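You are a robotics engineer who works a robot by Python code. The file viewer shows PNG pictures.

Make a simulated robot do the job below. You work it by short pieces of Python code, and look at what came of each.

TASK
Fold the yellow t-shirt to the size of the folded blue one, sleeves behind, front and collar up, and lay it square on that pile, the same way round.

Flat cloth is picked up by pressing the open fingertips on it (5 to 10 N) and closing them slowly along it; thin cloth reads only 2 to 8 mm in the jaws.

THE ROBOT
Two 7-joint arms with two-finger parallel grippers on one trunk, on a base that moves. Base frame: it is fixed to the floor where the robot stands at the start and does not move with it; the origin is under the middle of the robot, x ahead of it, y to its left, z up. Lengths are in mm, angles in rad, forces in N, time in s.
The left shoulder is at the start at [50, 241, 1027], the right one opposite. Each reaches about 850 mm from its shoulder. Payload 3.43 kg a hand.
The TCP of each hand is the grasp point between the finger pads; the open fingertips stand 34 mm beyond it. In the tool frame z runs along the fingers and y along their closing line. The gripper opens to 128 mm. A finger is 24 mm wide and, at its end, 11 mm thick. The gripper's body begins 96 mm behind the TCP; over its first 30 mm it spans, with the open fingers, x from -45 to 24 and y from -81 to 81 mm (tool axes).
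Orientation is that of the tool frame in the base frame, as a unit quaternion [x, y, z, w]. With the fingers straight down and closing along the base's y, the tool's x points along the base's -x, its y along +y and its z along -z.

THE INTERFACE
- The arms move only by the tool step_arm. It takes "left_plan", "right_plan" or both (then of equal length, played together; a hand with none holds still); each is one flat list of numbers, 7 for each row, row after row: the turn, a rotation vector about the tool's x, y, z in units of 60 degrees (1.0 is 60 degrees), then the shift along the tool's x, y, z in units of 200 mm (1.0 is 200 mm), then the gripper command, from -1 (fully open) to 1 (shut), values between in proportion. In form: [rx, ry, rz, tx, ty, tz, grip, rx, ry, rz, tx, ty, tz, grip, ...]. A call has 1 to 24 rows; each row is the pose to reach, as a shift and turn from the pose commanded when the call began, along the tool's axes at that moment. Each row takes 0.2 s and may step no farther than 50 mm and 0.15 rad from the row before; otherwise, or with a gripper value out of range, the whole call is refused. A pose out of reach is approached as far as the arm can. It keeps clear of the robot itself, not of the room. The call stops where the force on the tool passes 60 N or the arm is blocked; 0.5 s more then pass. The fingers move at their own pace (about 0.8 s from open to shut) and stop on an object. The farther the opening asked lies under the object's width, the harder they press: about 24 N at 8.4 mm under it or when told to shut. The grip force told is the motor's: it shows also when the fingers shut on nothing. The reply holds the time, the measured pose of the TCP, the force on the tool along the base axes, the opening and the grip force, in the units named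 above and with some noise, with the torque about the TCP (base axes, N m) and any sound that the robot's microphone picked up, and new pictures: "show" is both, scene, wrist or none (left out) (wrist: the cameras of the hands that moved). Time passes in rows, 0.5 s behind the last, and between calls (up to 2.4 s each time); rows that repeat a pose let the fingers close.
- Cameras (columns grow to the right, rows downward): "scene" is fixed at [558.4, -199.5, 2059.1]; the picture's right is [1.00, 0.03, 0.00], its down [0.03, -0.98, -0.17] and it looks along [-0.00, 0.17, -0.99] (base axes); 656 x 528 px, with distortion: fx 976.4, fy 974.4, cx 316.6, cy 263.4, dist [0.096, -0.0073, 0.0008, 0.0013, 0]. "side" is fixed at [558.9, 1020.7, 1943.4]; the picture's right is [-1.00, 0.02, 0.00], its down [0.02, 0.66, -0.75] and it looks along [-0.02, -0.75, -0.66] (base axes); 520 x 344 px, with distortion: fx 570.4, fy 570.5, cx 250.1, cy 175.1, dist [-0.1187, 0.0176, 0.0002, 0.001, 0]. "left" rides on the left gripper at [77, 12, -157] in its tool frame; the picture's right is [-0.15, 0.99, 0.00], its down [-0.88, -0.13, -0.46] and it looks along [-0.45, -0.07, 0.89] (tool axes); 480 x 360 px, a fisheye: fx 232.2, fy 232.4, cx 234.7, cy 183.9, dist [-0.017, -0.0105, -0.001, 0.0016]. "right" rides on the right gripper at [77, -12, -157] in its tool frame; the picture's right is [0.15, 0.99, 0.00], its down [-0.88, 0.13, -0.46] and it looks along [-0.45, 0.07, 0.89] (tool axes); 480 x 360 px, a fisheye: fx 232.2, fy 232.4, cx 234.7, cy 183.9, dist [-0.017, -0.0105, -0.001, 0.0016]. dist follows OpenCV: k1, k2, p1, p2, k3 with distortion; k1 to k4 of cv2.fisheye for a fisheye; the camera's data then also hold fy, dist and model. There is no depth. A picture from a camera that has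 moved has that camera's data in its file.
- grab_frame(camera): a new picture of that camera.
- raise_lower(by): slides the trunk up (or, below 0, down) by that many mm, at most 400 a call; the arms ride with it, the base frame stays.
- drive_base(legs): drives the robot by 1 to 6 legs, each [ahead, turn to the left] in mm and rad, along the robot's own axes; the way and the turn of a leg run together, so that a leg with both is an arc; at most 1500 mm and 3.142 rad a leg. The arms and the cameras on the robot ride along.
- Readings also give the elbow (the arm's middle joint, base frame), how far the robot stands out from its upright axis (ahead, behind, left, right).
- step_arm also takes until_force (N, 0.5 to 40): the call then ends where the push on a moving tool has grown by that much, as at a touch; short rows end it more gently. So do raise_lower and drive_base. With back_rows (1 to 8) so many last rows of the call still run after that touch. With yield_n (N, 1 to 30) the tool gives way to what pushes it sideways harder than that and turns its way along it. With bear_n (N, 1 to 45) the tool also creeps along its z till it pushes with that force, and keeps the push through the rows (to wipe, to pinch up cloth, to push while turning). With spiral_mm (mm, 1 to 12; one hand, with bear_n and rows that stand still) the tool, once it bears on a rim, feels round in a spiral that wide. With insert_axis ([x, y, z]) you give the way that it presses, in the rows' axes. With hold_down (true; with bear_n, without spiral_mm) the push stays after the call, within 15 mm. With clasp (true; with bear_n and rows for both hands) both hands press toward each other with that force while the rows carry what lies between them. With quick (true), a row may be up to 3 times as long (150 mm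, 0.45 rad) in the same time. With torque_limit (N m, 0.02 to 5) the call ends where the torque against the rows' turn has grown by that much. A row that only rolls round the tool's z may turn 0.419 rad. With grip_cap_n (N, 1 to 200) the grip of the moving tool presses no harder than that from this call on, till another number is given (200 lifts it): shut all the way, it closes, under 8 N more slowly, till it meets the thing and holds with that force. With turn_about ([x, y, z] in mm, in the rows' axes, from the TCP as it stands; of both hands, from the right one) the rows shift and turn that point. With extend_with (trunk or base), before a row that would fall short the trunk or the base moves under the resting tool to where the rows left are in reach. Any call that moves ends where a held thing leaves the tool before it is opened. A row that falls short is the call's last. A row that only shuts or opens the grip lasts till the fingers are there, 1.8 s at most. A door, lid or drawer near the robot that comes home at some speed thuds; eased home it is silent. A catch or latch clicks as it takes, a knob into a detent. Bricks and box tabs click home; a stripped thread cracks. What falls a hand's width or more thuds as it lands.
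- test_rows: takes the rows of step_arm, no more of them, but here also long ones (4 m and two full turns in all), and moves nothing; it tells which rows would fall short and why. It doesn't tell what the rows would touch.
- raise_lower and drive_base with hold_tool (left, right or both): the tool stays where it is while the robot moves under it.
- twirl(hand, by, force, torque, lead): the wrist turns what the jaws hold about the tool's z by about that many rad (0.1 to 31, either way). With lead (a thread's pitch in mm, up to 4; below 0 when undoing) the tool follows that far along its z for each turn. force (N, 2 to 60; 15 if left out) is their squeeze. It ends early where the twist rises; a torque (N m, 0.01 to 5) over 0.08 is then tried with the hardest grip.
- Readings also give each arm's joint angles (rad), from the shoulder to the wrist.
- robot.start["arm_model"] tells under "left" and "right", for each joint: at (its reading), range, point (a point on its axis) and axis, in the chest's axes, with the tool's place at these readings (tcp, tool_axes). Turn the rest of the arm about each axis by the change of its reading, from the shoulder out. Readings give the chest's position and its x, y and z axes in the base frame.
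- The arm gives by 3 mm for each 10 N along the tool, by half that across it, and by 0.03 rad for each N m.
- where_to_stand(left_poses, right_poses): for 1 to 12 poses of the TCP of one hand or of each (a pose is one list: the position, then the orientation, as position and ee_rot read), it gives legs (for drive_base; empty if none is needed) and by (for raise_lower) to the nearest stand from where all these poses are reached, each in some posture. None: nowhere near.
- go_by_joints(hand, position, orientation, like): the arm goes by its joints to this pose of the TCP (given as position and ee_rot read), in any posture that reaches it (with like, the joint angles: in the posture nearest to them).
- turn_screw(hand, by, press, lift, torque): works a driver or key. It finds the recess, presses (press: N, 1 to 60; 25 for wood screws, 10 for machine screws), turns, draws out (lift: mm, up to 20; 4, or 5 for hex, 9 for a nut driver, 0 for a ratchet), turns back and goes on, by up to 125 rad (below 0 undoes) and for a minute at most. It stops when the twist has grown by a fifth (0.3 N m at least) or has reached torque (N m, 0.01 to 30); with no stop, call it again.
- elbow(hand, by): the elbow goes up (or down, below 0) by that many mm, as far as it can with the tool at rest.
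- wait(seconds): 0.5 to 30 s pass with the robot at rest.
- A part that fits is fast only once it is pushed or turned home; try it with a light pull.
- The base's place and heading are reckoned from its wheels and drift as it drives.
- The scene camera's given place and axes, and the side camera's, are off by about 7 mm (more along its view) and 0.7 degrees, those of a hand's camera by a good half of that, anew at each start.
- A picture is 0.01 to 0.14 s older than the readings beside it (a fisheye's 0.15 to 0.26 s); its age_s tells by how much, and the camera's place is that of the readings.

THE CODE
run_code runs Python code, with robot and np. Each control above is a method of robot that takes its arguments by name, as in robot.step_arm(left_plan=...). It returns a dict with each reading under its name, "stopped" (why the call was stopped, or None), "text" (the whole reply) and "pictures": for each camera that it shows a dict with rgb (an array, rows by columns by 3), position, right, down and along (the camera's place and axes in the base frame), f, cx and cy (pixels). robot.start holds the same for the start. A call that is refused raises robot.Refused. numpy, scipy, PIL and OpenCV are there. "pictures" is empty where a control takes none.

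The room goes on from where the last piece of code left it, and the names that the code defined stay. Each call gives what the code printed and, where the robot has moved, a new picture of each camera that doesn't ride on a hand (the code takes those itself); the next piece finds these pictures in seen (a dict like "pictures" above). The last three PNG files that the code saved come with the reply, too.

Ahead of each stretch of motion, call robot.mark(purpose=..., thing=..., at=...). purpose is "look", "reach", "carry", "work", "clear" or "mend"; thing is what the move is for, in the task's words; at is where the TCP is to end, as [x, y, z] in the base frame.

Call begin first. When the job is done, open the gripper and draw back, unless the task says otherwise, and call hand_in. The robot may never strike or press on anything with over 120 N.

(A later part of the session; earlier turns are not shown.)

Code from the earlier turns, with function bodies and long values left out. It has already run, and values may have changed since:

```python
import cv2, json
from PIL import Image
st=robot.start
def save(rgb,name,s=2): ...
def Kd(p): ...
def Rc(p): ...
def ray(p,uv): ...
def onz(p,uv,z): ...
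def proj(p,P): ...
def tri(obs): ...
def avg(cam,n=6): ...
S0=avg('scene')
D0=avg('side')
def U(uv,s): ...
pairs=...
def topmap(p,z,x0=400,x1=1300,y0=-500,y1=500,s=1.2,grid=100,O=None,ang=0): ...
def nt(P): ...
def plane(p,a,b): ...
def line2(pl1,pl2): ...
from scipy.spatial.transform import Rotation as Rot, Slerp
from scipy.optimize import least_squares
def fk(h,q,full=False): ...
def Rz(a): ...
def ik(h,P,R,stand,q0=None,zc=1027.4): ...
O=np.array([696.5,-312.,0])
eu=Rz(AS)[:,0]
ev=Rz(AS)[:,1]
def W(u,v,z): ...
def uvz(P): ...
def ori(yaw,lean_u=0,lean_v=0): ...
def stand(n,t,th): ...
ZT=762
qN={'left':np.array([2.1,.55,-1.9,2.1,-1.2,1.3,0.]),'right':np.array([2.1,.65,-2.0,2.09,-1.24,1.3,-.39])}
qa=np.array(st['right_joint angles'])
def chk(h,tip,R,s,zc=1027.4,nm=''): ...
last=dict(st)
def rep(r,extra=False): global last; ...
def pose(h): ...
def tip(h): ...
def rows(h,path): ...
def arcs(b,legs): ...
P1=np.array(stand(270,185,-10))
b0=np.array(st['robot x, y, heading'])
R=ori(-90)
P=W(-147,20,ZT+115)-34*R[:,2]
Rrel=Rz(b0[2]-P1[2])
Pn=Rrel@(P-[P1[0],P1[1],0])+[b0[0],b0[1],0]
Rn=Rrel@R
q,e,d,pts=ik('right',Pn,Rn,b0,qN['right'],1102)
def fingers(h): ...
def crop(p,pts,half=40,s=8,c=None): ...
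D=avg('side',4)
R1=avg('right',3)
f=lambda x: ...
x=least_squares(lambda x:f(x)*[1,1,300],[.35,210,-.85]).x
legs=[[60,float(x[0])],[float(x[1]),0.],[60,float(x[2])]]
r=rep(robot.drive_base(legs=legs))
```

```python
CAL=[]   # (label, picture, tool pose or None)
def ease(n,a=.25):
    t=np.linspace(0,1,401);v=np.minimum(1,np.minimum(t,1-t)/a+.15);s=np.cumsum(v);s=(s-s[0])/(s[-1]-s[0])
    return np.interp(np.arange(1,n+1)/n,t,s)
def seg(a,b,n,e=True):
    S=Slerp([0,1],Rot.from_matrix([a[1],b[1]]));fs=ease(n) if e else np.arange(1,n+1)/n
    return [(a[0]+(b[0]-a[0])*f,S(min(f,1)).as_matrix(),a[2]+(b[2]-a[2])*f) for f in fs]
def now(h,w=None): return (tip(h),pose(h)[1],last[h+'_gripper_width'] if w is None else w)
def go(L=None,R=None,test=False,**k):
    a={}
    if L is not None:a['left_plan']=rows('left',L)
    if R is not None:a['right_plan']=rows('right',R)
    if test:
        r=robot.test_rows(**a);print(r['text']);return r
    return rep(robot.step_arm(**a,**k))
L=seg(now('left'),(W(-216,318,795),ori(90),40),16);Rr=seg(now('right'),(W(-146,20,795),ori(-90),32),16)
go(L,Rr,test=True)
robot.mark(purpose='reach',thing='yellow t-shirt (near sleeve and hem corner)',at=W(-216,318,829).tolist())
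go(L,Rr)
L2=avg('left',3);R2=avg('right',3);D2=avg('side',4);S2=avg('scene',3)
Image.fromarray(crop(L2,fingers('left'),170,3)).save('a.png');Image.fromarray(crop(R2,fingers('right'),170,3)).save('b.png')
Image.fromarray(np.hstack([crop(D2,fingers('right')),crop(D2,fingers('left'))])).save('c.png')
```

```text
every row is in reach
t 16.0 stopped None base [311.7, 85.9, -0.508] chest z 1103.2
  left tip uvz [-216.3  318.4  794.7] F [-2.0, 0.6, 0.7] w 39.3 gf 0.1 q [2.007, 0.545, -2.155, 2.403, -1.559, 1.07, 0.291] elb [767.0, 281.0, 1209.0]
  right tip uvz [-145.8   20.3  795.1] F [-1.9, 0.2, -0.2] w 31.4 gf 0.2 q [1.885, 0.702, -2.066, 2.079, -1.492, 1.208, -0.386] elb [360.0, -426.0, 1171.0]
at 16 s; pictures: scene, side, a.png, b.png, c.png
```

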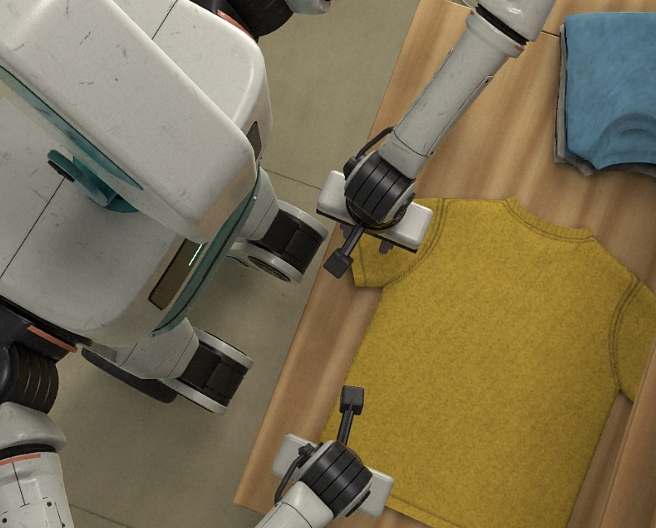

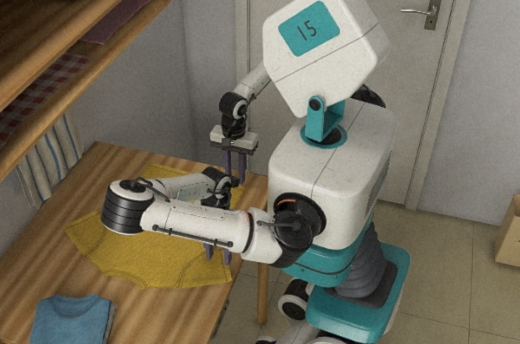

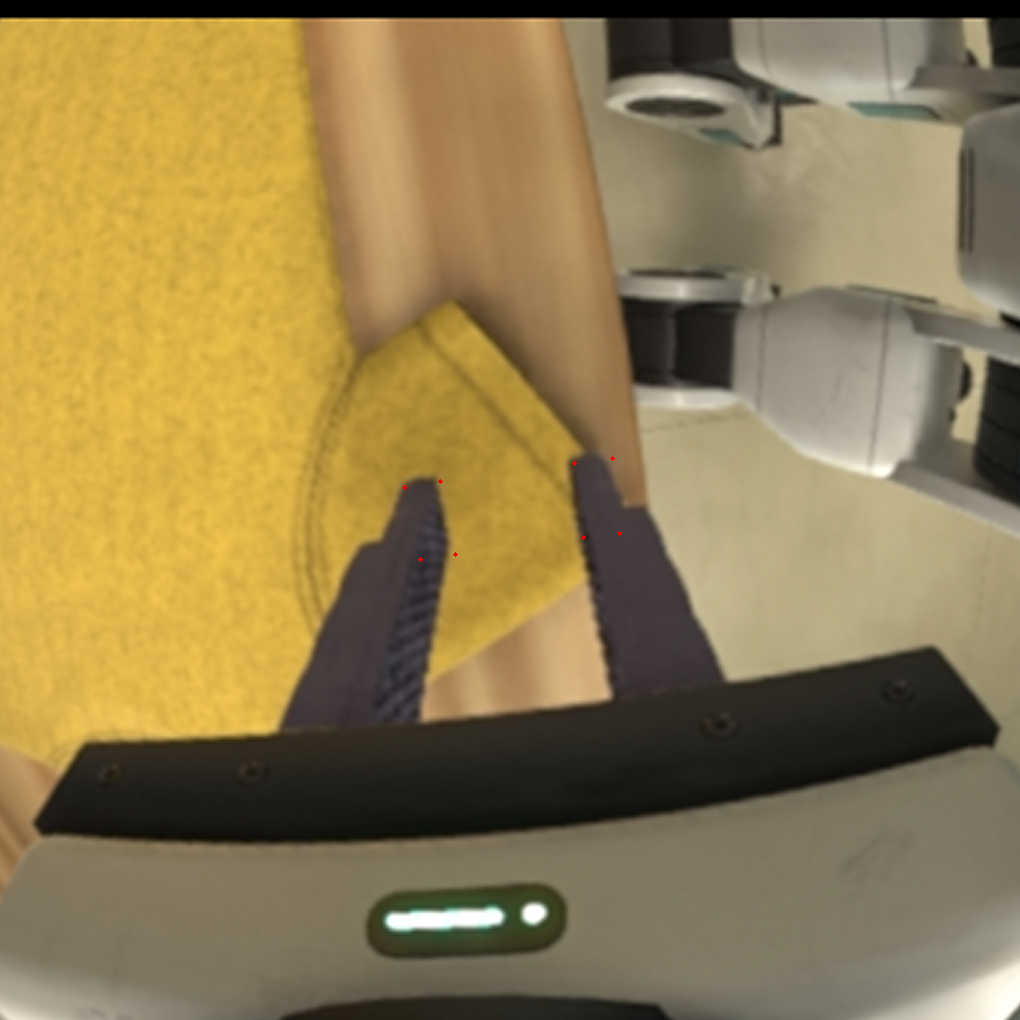

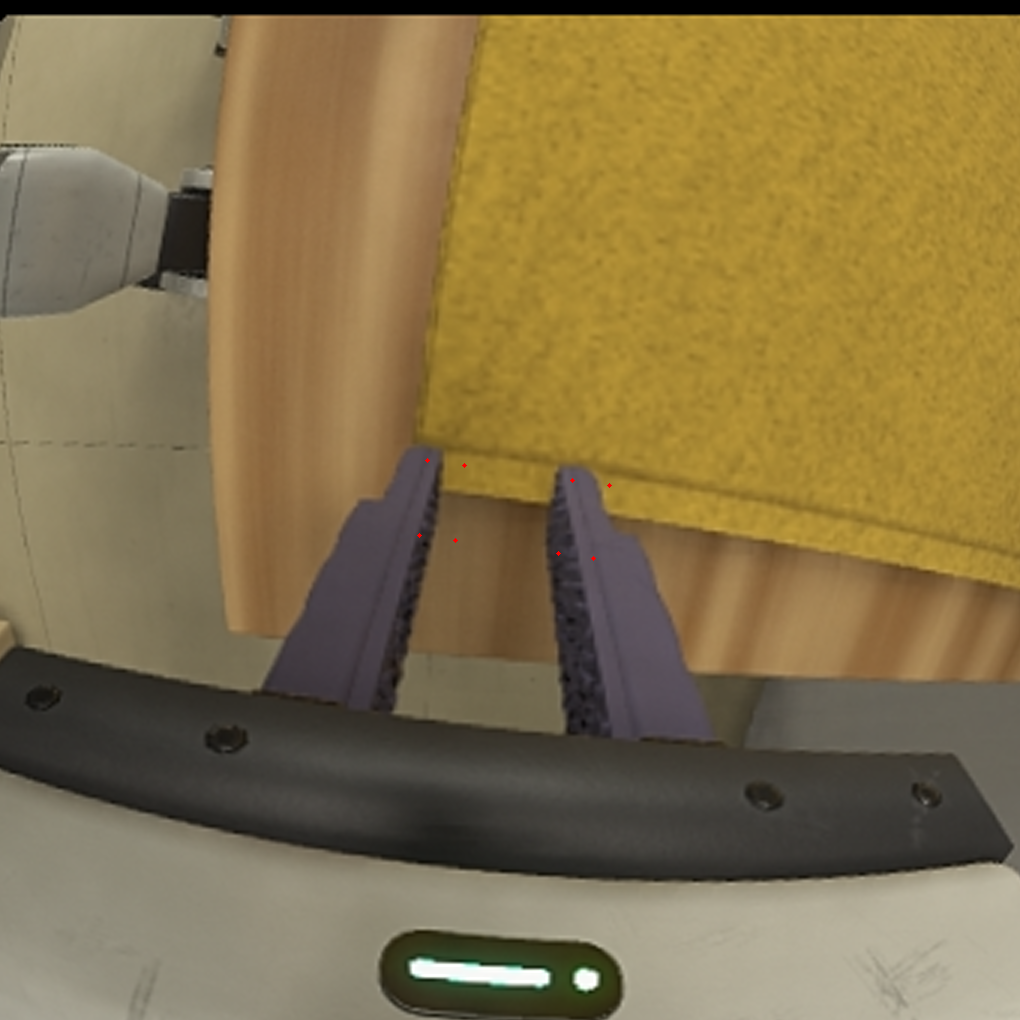

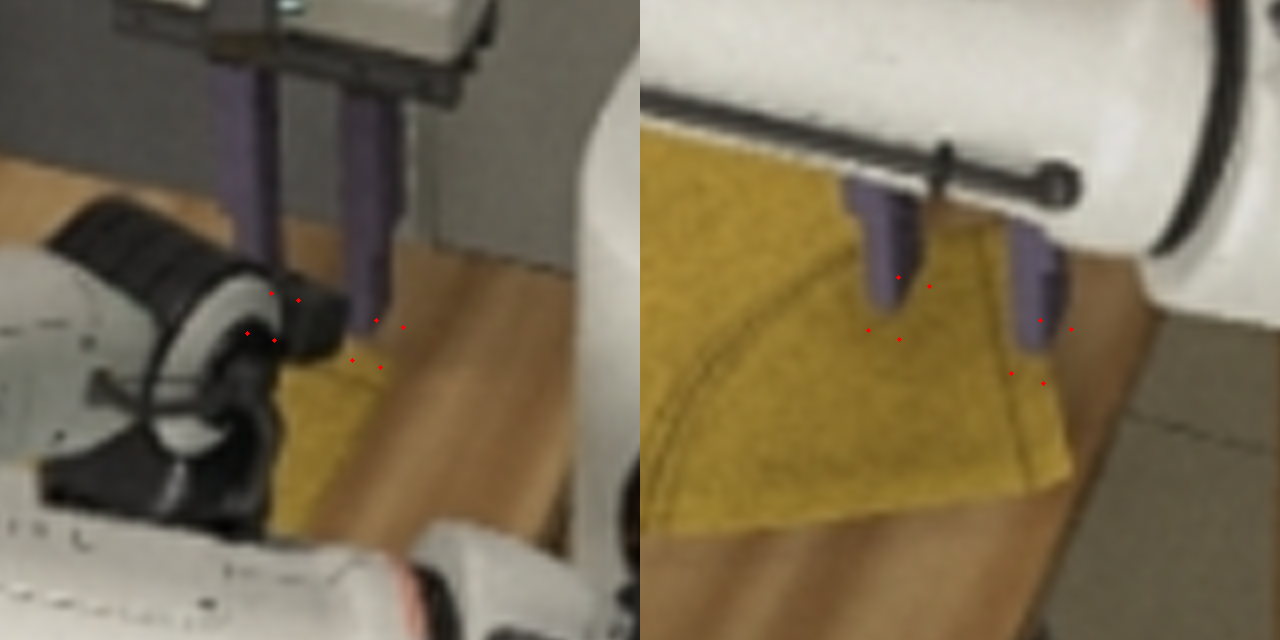

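```python
def uncrop(p,pts,XY,half=170,s=3):
    c=proj(p,pts).mean(0);o=np.array([int(c[0]-half),int(c[1]-half)]);return (np.array(XY,float)+.5)/s+o-.5
def adj(p,d):
    q=dict(p);R=Rc(p);q['position']=p['position']+R@d[:3];R2_=R@Rot.from_rotvec(d[3:]).as_matrix()
    q['right'],q['down'],q['along']=R2_.T;return q
FL,FR=fingers('left'),fingers('right')
uL=lambda XY:uncrop(L2,FL,XY);uR=lambda XY:uncrop(R2,FR,XY)
inner=[0,1,4,5]
fixed=[('left',L2,FL[inner],proj(L2,FL[inner])+np.array([-3,-4])/3,.5),('right',R2,FR[inner],proj(R2,FR[inner])+np.array([-16,-13])/3,.5),
       ('side',D2,FL[[0,4]],proj(D2,FL[[0,4]])+[0,-2.6],.7),('side',D2,FR[[0]],proj(D2,FR[[0]])+[0,-3.0],.7)]
names=list(pairs)[:9];obs=[]
for k in names: obs+=[('scene',S0,k,U(pairs[k][0],2),.8),('side',D0,k,U(pairs[k][1],3),.8)]
obs+=[('left',L2,'cuffnear_low',uL((452,298)),.8),('left',L2,'pitnear',uL((358,355)),.8),('right',R2,'tablecorner',uR((228,630)),.8),('right',R2,'hemnear',uR((413,487)),1.)]
X0=np.array([onz(S0,U(pairs[k][0],2),755)[0,:2] for k in names]).ravel()
cams=['scene','side','left','right'];sig=np.array([[5,5,8,.009,.009,.009]]*2+[[3,3,4,.005,.005,.005]]*2)
def res(x):
    d=dict(zip(cams,x[:24].reshape(4,6)*sig));z=x[24];X=x[25:].reshape(-1,2);r=list(x[:24])
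    for c,p,P,uv,s in fixed: r+=list(((proj(adj(p,d[c]),P)-uv)/s).ravel())
    for c,p,k,uv,s in obs:
        r+=list(((proj(adj(p,d[c]),[*X[names.index(k)],z+(0 if k=='tablecorner' else 3)])-uv)/s).ravel())
    return np.array(r)
so=least_squares(res,np.r_[np.zeros(24),755,X0],diff_step=None);x=so.x
DC=dict(zip(cams,x[:24].reshape(4,6)*sig));print('table z',x[24],'cost',so.cost);print(np.round(x[:24].reshape(4,6),1));print(np.round(so.fun[24:],1))
for k,p in zip(names,x[25:].reshape(-1,2)): print(k,uvz([*p,x[24]]))
zt=x[24]
print('R side edge',uvz(onz(adj(R2,DC['right']),uR([(482,18),(430,330),(418,440),(445,491),(1015,587)]),zt+3)))
print('L cuff edge',uvz(onz(adj(L2,DC['left']),uL([(452,298),(583,450),(303,18),(585,580)]),zt+3)),'table edge',uvz(onz(adj(L2,DC['left']),uL([(560,18),(645,490)]),zt)))
```

```text
table z 763.477927925413 cost 16.228139822225263
[[-0.3 -0.6 -0.5  0.7 -0.2  1. ]
 [-0.7  0.2  0.2 -0.4  0.3  0.3]
 [ 0.3  0.4 -0.  -0.1  0.1  0.2]
 [ 1.3  1.1  0.2 -0.4  0.8 -0.2]]
[ 0.   0.1 -0.1  0.1 -0.1  0.  -0.2 -0.1 -0.1  0.3 -0.4 -0.1  0.2  0.4
 -0.1 -0.1 -0.2  0.3 -0.2  0.2 -0.8  0.7 -0.4 -0.7 -0.1 -0.4 -0.3  0.6
  1.7 -0.1  0.4 -0.2  0.7 -0.4  0.9  0.1 -0.5 -0.2 -0.5 -0.4 -0.5 -1.4
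 -0.9  0.1 -1.7 -0.1  0.3  0.5  0.7  1.3 -0.5  0.2 -0.8  0.3  0.9 -0.3
  2.  -0.2  0.7 -0.3 -0.1  0.2  0.5  0.4  0.8 -0.9]
tablecorner [[-244.5  -63.1  763.5]]
hemnear [[-172.7   10.   763.5]]
cuffnear_top [[-265.2  349.6  763.5]]
cuffnear_low [[-208.   257.3  763.5]]
pitnear [[-174.3  270.2  763.5]]
collarnear [[-58.5 456.8 763.5]]
collarfar [[ 49.2 455.4 763.5]]
shouldernear [[-146.5  416.   763.5]]
pitfar [[160.6 268.5 763.5]]
R side edge [[-172.   167.4  766.5]
 [-173.4   62.7  766.5]
 [-173.3   25.7  766.5]
 [-162.4    8.9  766.5]
 [  87.8    6.4  766.5]]
L cuff edge [[-207.4  257.5  766.5]
 [-241.5  313.5  766.5]
 [-175.9  152.   766.5]
 [-237.1  362.   766.5]] table edge [[-254.6  168.7  763.5]
 [-261.6  331.8  763.5]]
at 16 s; pictures: none, as the robot has not moved
```

```python
O=O-8*eu+8.5*ev;AS=np.radians(-22.65);eu=Rz(AS)[:,0];ev=Rz(AS)[:,1];ZT=763.5
Sc=adj(S0,DC['scene']);Dc=adj(D0,DC['side'])
for k,(a,b) in list(pairs.items())[9:]: print(k,*tri([(Sc,U(a,2)),(Dc,U(b,3))]))
print('blue scene',onz(Sc,U([(510,105),(530,890),(708,1018),(1050,73),(700,73),(930,672)],6)+[480,0],791))
print('blue side',onz(Dc,U([(312,330),(450,275),(770,268),(890,325),(237,668),(820,668),(560,463)],8)+[0,260],791))
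print('yellow side',uvz(onz(Dc,U([(450,488),(733,563),(193,686),(290,631),(312,652),(258,768),(314,826),(428,867),(540,860),(695,843),(677,748),(637,751)],3),ZT+3)))
gL=(W(-218,320,777),ori(90),40);gR=(W(-145,17,777),ori(-90),32)
robot.mark(purpose='reach',thing='yellow t-shirt (near sleeve and hem corner)',at=W(-218,320,800).tolist())
go(seg(now('left',40),gL,3),seg(now('right',32),gR,3))
r=go([now('left',40)]*6,[now('right',32)]*6,bear_n=7);print(r['text'][:300])
def hands(half=150,s=3,n=2):
    global Lp,Rp
    Lp=adj(avg('left',n),DC['left']);Rp=adj(avg('right',n),DC['right'])
    Image.fromarray(np.hstack([crop(Lp,fingers('left'),half,s),crop(Rp,fingers('right'),half,s)])).save('h.png')
hands(90,5)
```

```text
bluecollar [920.3 166.1 791.8] [0.2, 0.2]
bluesh [879.9 189.1 793.9] [0.8, 0.8]
blue scene [[ 881.3  380.3  791. ]
 [ 882.4  194.7  791. ]
 [ 920.8  165.6  791. ]
 [1002.   388.3  791. ]
 [ 924.   388.2  791. ]
 [ 971.6  246.4  791. ]]
blue side [[1061.9  185.9  791. ]
 [1022.6  165.3  791. ]
 [ 921.5  163.6  791. ]
 [ 880.6  185.7  791. ]
 [1056.4  306.1  791. ]
 [ 883.9  306.5  791. ]
 [ 973.9  235.2  791. ]]
yellow side [[ 161.7    1.4  766.5]
 [-161.1    2.1  766.5]
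 [ 253.2  343.9  766.5]
 [ 205.8  247.   766.5]
 [ 170.4  263.6  766.5]
 [ 139.2  406.9  766.5]
 [  56.8  444.9  766.5]
 [ -57.4  446.8  766.5]
 [-143.   405.1  766.5]
 [-259.   340.6  766.5]
 [-203.2  247.4  766.5]
 [-170.9  263.7  766.5]]
t 17.0 stopped None base [311.7, 85.9, -0.508] chest z 1103.2
  left tip uvz [-218.4  319.9  777.4] F [-1.9, -0.5, 0.7] w 39.3 gf 0.1 q [1.972, 0.564, -2.206, 2.436, -1.655, 1.052, 0.332] elb [770.0, 286.0, 1198.0]
  right tip uvz [-145.5   17.4  776.6] F [-1.8, -0.6, -0.9] w 31.4 gf 0.0 q [1.845, 0.681, -2.084, 2.094, -1.546, 1.176, -0.333] elb [368.0, -424.0, 1162.0]
t 18.5 stopped None base [311.7, 85.9, -0.508] chest z 1103.3
  left tip uvz [-217.8  320.1  768.7] F [-0.9, -0.1, 1.4] w 39.3 gf 0.0 q [1.948, 0.557, -2.222, 2.428, -1.691, 1.045, 0.342] elb [772.0, 282.0, 1192.0]
  right tip uvz [-144.8   17.6  762.2] F [-1.5, -1.8, 6.2] w 31.2 gf 0.2 q [1.812, 0.672, -2.098, 2.082, -1.585, 1.154, -0.323] elb [372.0, -424.0, 1154.0]
t: 18.5
left_position: [614.5, 78.1, 802.7]
left_ee_rot: [-0.557, 0.83, 0.0, 0.001]
left_ft_force: [-0.9, -0.1, 1.4]
left_mean force: [-1.19, -0.75, 0.88]
left_torque: [-0.03, -0.12, 0.18]
left_gripper_width: 39.3
left_gripper_force: 0.0
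left_joint angles: [1.948, 0.557, -2.222, 2.428, -1.691, 1.045
at 20 s; pictures: scene, side, h.png
```

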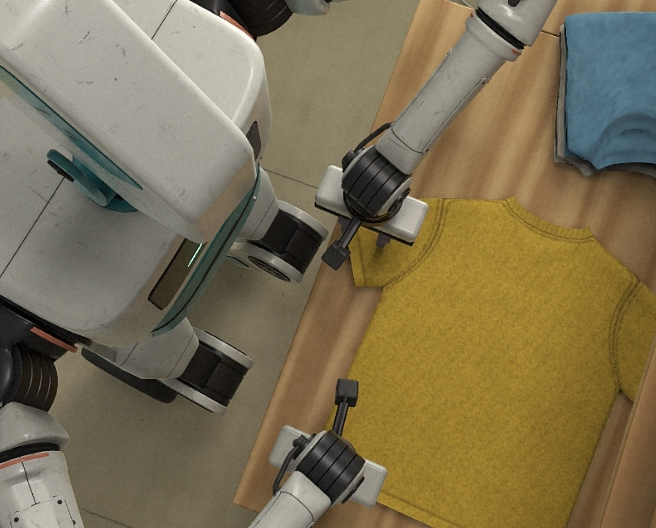

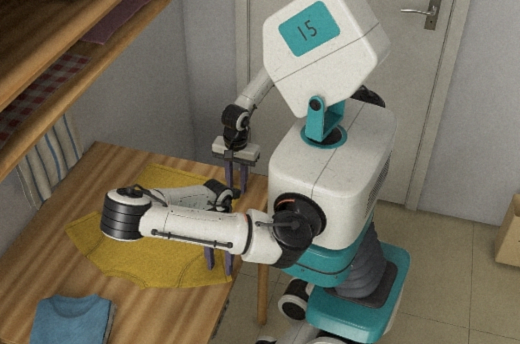

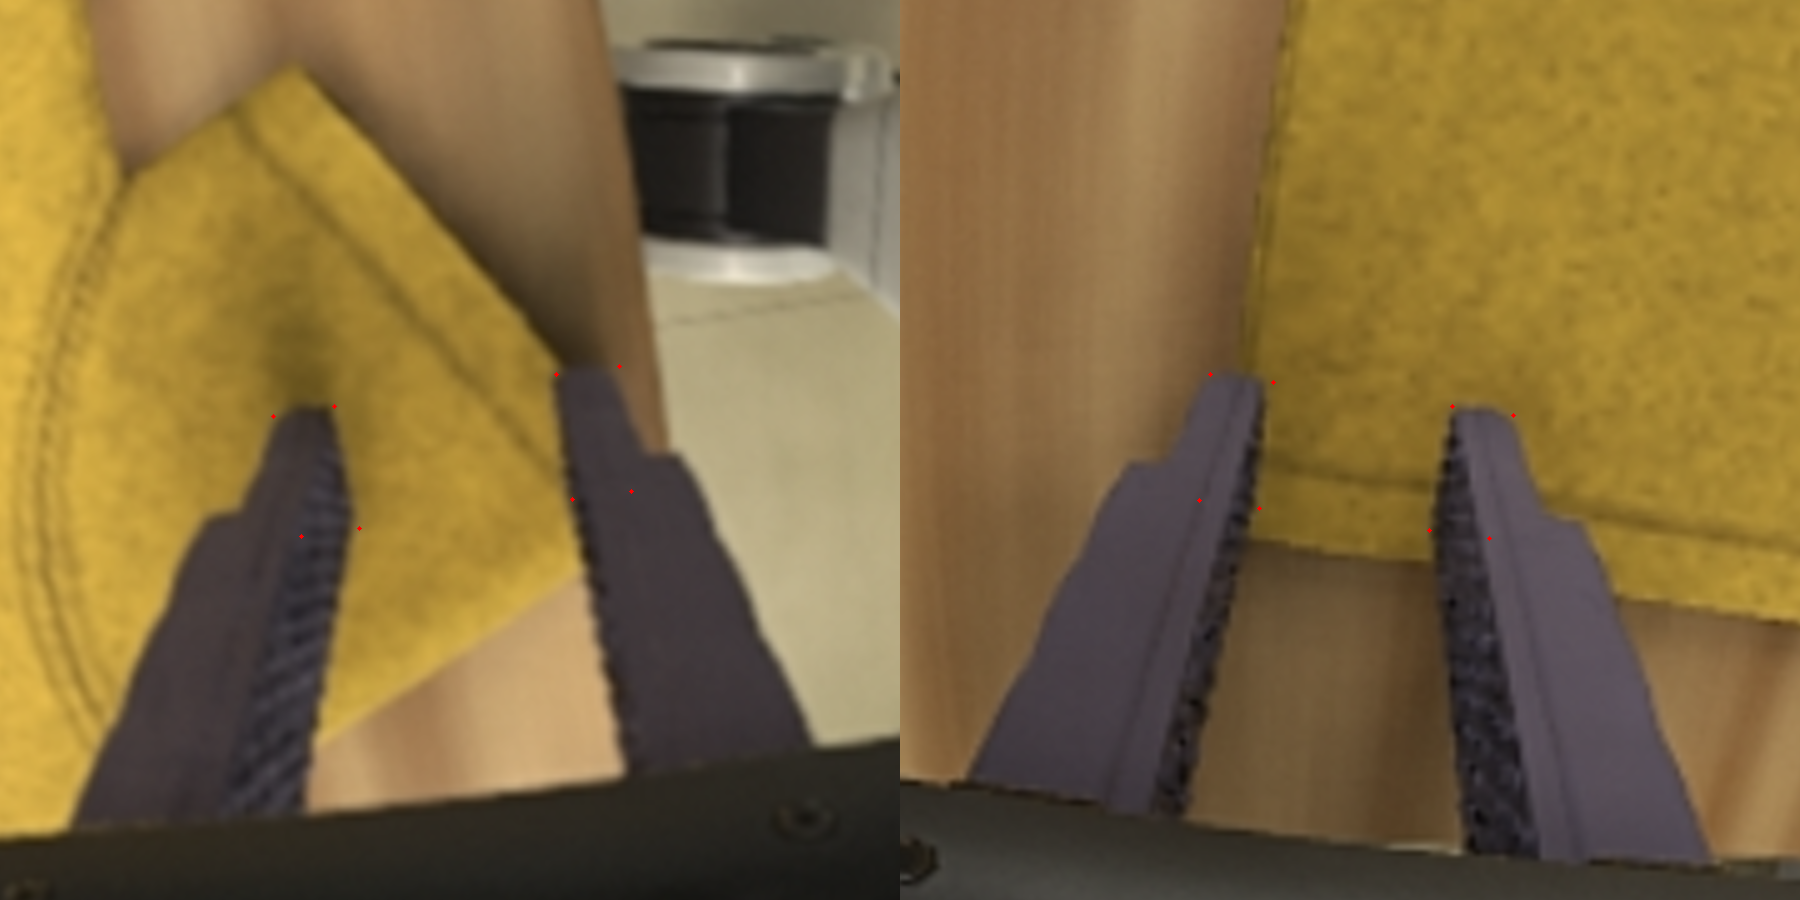

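```python
def shift(a,d,w=None): return (a[0]+np.array(d,float),a[1],a[2] if w is None else w)
a=now('left',40);b=now('right',32)
go([shift(a,[0,0,-3]),shift(a,[0,0,-5])]+[shift(a,[0,0,-5])]*4,[b]*6,bear_n=7)
if last['left_ft_force'][2]>4.5 and last['right_ft_force'][2]>4.5:
    def closing(h,w0,d,n=8,hold=2,wend=3):
        a=now(h,w0);out=[]
        for i in range(1,n+1):
            w=w0*(1-i/n);out.append(shift(a,d*(w0-max(w,wend))/2,w))
        return out+[out[-1]]*hold
    robot.mark(purpose='work',thing='yellow t-shirt (pinch the near edge)',at=W(-200,320,796).tolist())
    go(closing('left',40,eu),closing('right',32,eu),bear_n=7)
hands(90,5)
```

```text
t 20.9 stopped None base [311.7, 85.9, -0.508] chest z 1103.3
  left tip uvz [-218.3  320.   762.8] F [-0.8, -1.0, 6.6] w 39.3 gf 0.0 q [1.929, 0.552, -2.231, 2.423, -1.717, 1.04, 0.354] elb [774.0, 280.0, 1187.0]
  right tip uvz [-144.7   17.5  762.1] F [-1.9, -1.6, 7.4] w 31.2 gf 0.1 q [1.812, 0.67, -2.1, 2.086, -1.59, 1.154, -0.316] elb [372.0, -424.0, 1154.0]
t 23.9 stopped None base [311.7, 85.9, -0.508] chest z 1103.2
  left tip uvz [-200.4  319.6  762.7] F [-1.3, -0.2, 7.2] w 4.0 gf 23.9 q [1.93, 0.574, -2.231, 2.37, -1.684, 1.035, 0.267] elb [774.0, 287.0, 1186.0]
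  right tip uvz [-131.    17.6  762.2] F [-2.3, -0.6, 7.1] w 4.2 gf 23.9 q [1.803, 0.66, -2.087, 2.035, -1.573, 1.154, -0.353] elb [375.0, -422.0, 1152.0]
at 24 s; pictures: scene, side, h.png
```

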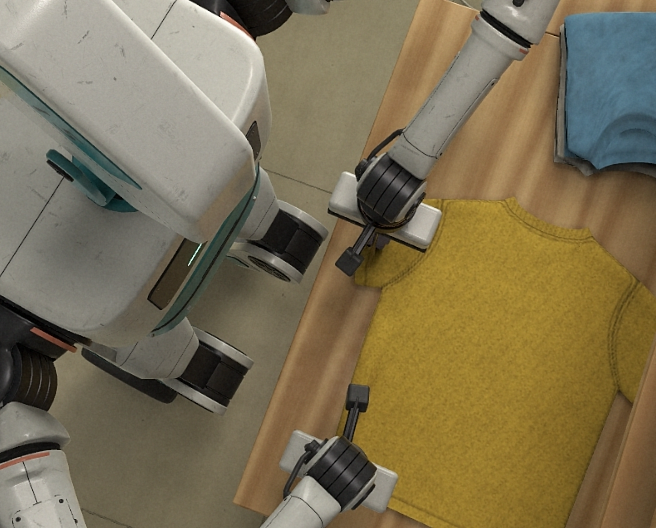

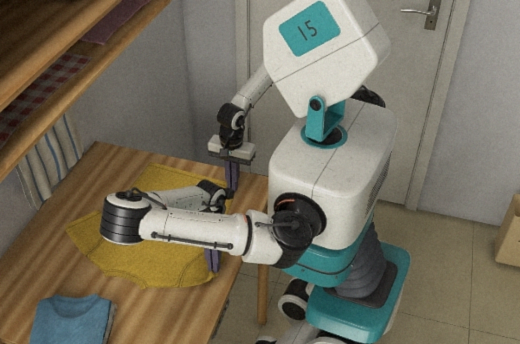

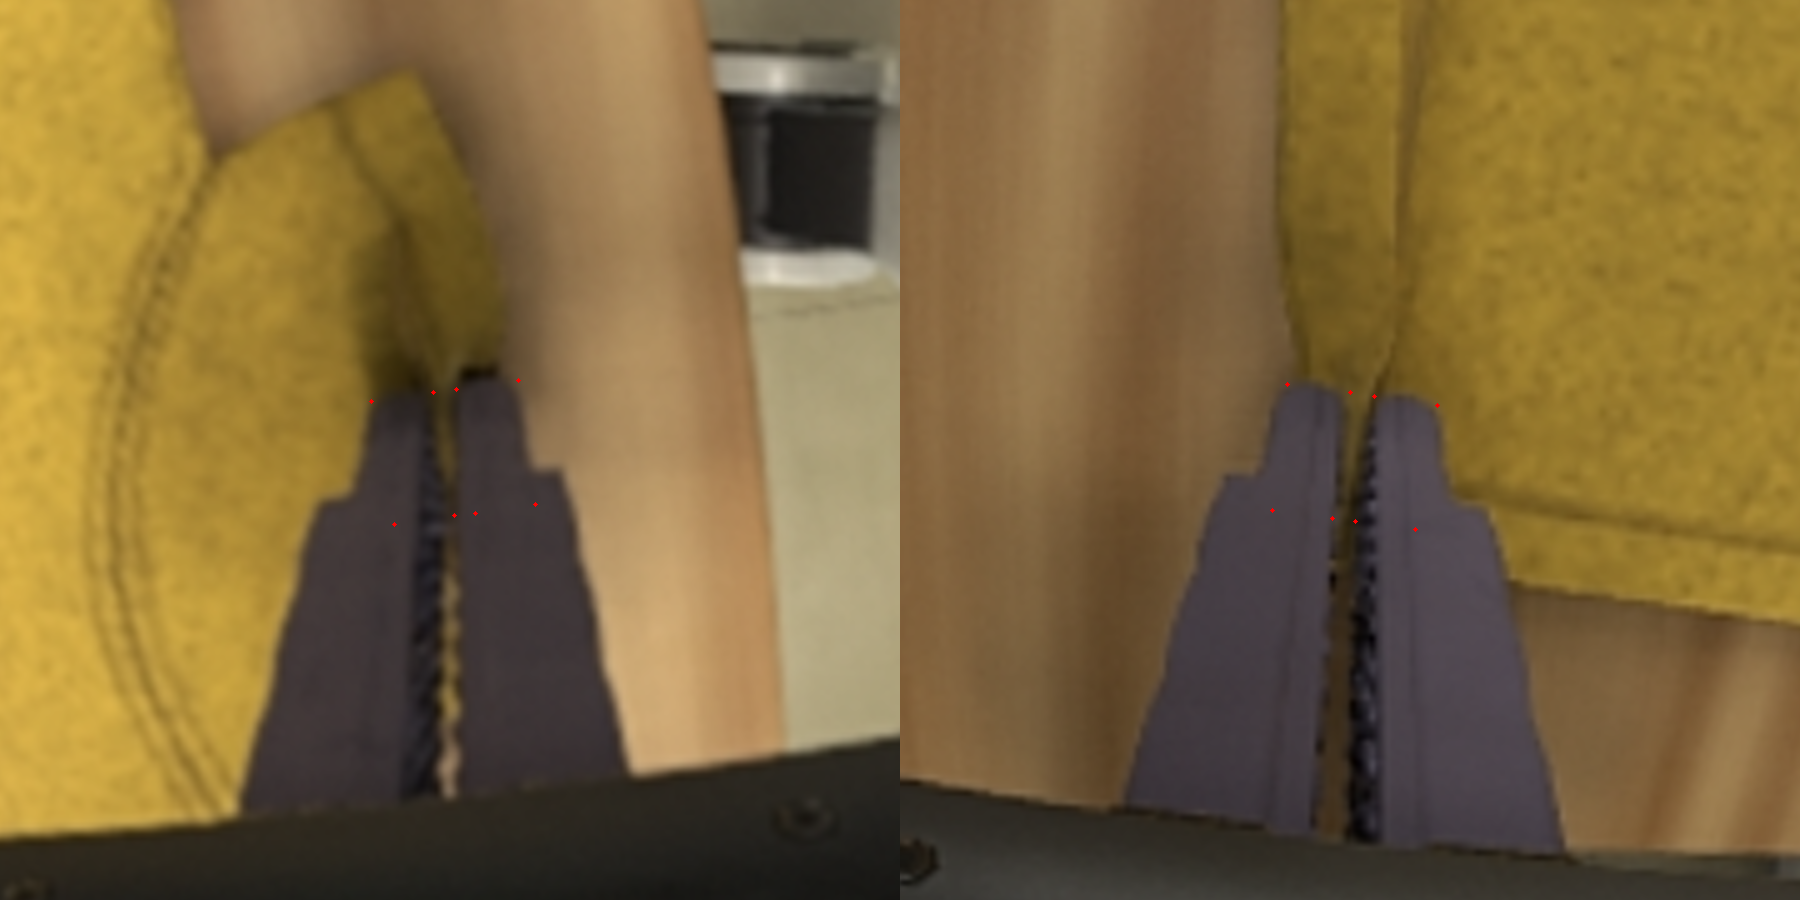

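```python
def arc(u0,uf,v,b,ths,yaw,lean,z0=763,zend=0,uend=None,w=0):
    out=[]
    for th in ths:
        a=(u0-uf) if th<=90 or uend is None else (uf-uend)
        out.append((W(uf+a*np.cos(np.radians(th)),v,z0+b*np.sin(np.radians(th))+zend*th/180),ori(yaw,lean*th/180),w))
    return out
ths=ease(10)*90
L=arc(-200.4,-90,320,82,ths,90,30,zend=16);Rr=arc(-131,-90,17.5,33,ths,-90,36,zend=16)
robot.mark(purpose='work',thing='yellow t-shirt (fold the near side in)',at=W(20,320,808).tolist())
go(L,Rr)
hands(170,3)
```

```text
t 26.3 stopped None base [311.7, 85.9, -0.508] chest z 1102.2
  left tip uvz [-89.8 320.3 852. ] F [-1.9, -0.4, 0.3] w 3.8 gf 23.8 q [1.958, 0.588, -2.047, 1.752, -1.051, 1.386, -0.468] elb [771.0, 291.0, 1195.0]
  right tip uvz [-89.9  17.8 801.6] F [-1.0, -0.4, 1.0] w 4.0 gf 24.3 q [1.744, 0.473, -1.969, 1.492, -1.145, 1.485, -0.768] elb [427.0, -392.0, 1144.0]
at 27 s; pictures: scene, side
```

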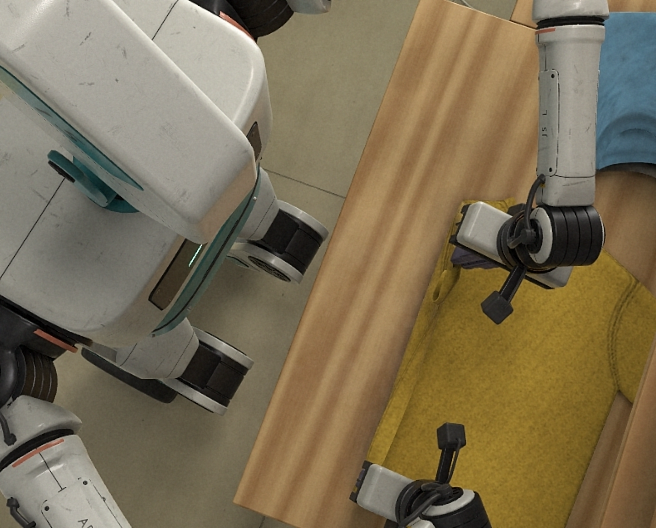

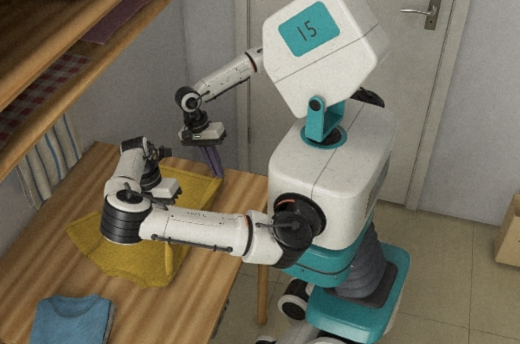

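View /workdir/runs/start0/h.png

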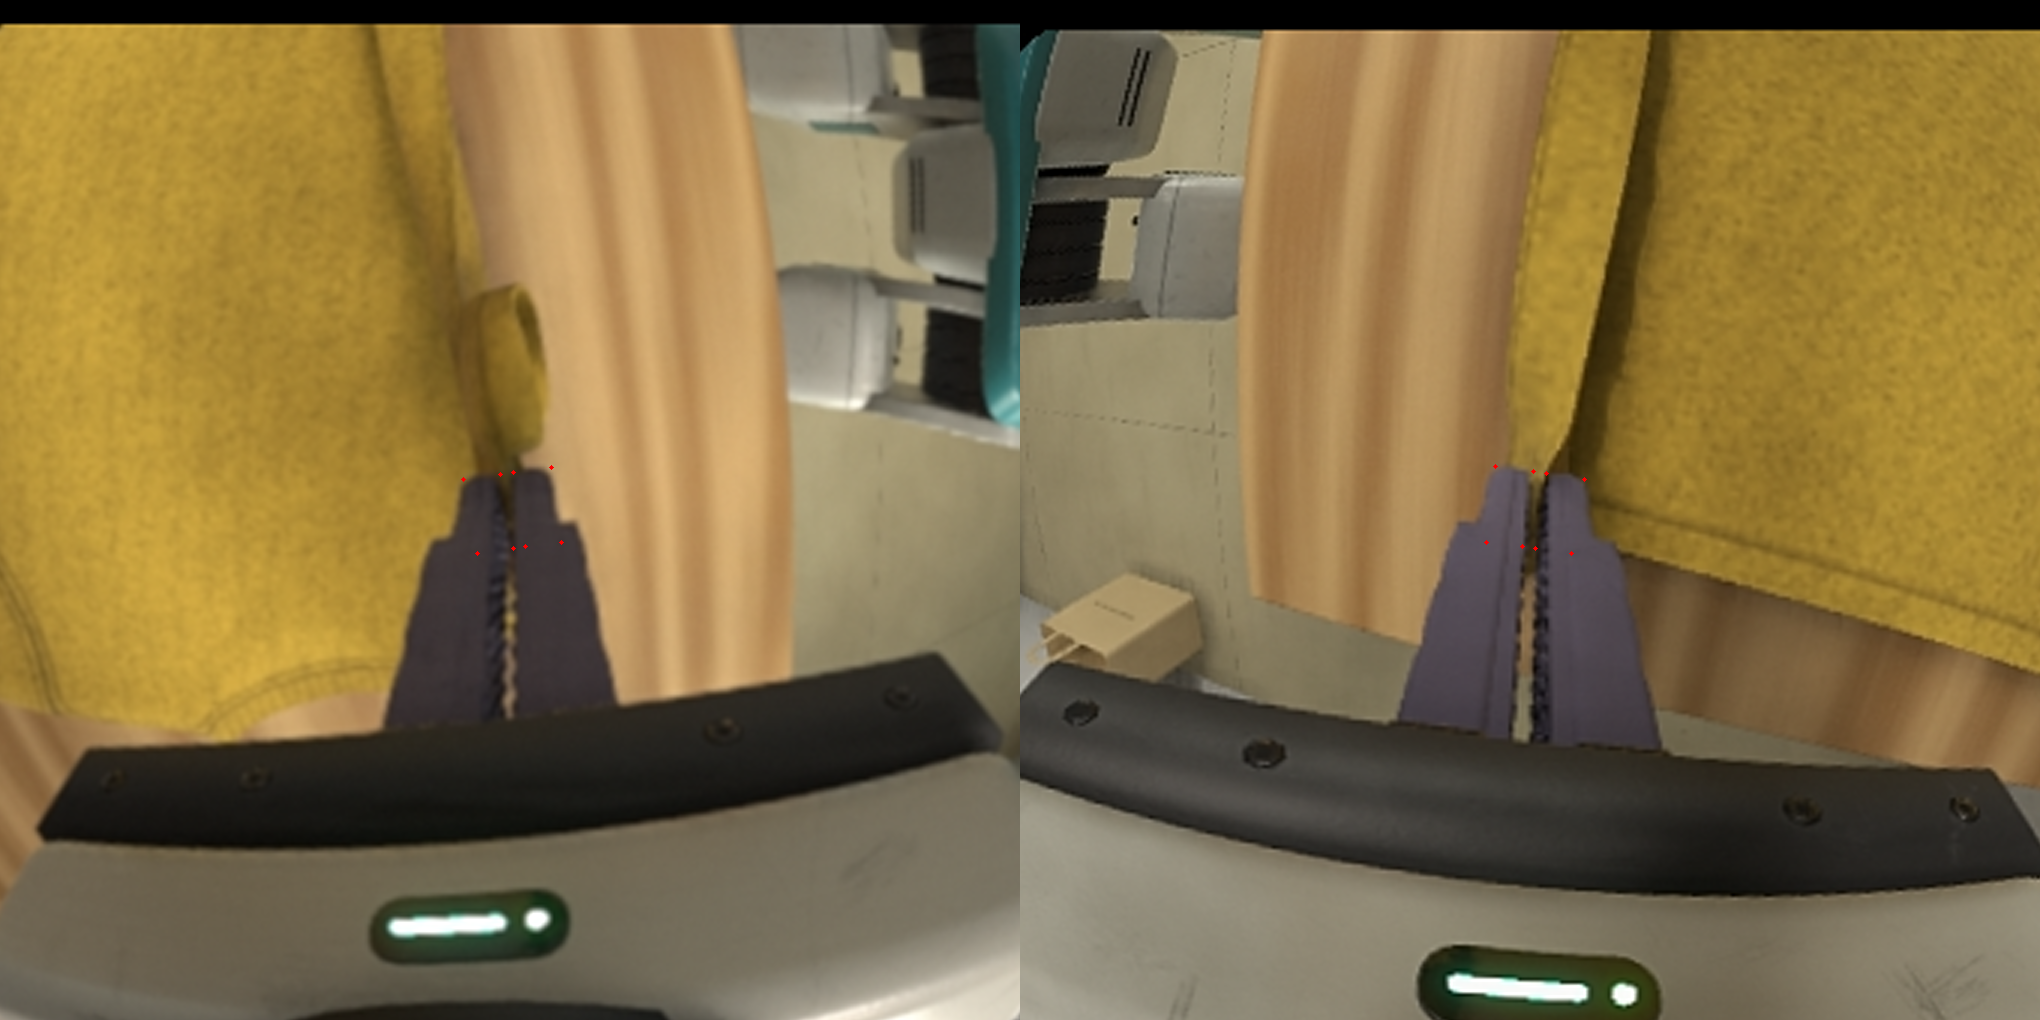

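```python
cnt=[0]
def out(im):
    cnt[0]+=1;Image.fromarray(im).save('v%03d.png'%cnt[0])
def hands(half=150,s=3,n=2):
    global Lp,Rp
    Lp=adj(avg('left',n),DC['left']);Rp=adj(avg('right',n),DC['right'])
    out(np.hstack([crop(Lp,fingers('left'),half,s),crop(Rp,fingers('right'),half,s)]))
def maps(z=770,box=(-220,300,-50,490),s=1.7):
    global Sp,Dp
    Sp=adj(avg('scene',3),DC['scene']);Dp=adj(avg('side',4),DC['side'])
    out(np.hstack([topmap(p,z,*box,s,50,O,AS) for p in(Sp,Dp)]))
r=rep(robot.drive_base(legs=[[75,0]],hold_tool='both'));print(r['text'][:200])
ths=90+ease(10)*90
L=arc(-200.4,-90,320,82,ths,90,30,zend=18,uend=16);Rr=arc(-131,-90,17.5,33,ths,-90,36,zend=18,uend=-50)
Rr=[(p,ori(-90,18+24*f),w) for (p,_,w),f in zip(Rr,ease(10))]
if r['stopped'] is None:
    go(L,Rr,test=True);go(L,Rr)
hands();maps()
```

```text
t 29.0 stopped None base [382.2, 53.7, -0.504] chest z 1102.1
  left tip uvz [-88.3 319.9 851. ] F [0.0, -0.6, 0.9] w 3.8 gf 24.1 q [2.011, 0.693, -2.049, 2.058, -1.087, 1.318, -0.279] elb [832.0, 288.0, 1200.0]
  right tip uvz [-89.3  16.8 801.4] F [-0.8, 0.2, -1.0] w 4.0 gf 24.1 q [1.803, 0.586, -2.004, 1.836, -1.173, 1.391, -0.565] elb [460.0, -447.0, 1155.9]
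t: 29.0
left_position: [742.0, 24.8, 883.9]
left_ee_rot: [-0.551, 0.825, 0.107, -0.072]
left_ft_force: [0.0, -0.6, 0.9]
left_torque: [0.28, -0.17, -0.03]
left_gripper_width: 3.8
left_gripper_force: 24
every row is in reach
t 32.0 stopped None base [381.9, 53.8, -0.504] chest z 1101.6
  left tip uvz [ 15.7 319.8 781.5] F [-2.0, 0.4, 1.7] w 3.8 gf 24.1 q [1.676, 0.431, -2.053, 1.248, -0.941, 1.548, -0.796] elb [848.0, 198.0, 1123.0]
  right tip uvz [-50.6  17.6 781.1] F [-0.9, -0.4, 0.4] w 4.0 gf 23.5 q [1.555, 0.26, -1.991, 1.056, -0.944, 1.796, -0.958] elb [542.0, -385.0, 1089.0]
at 37 s; pictures: scene, side, v001.png, v002.png
```

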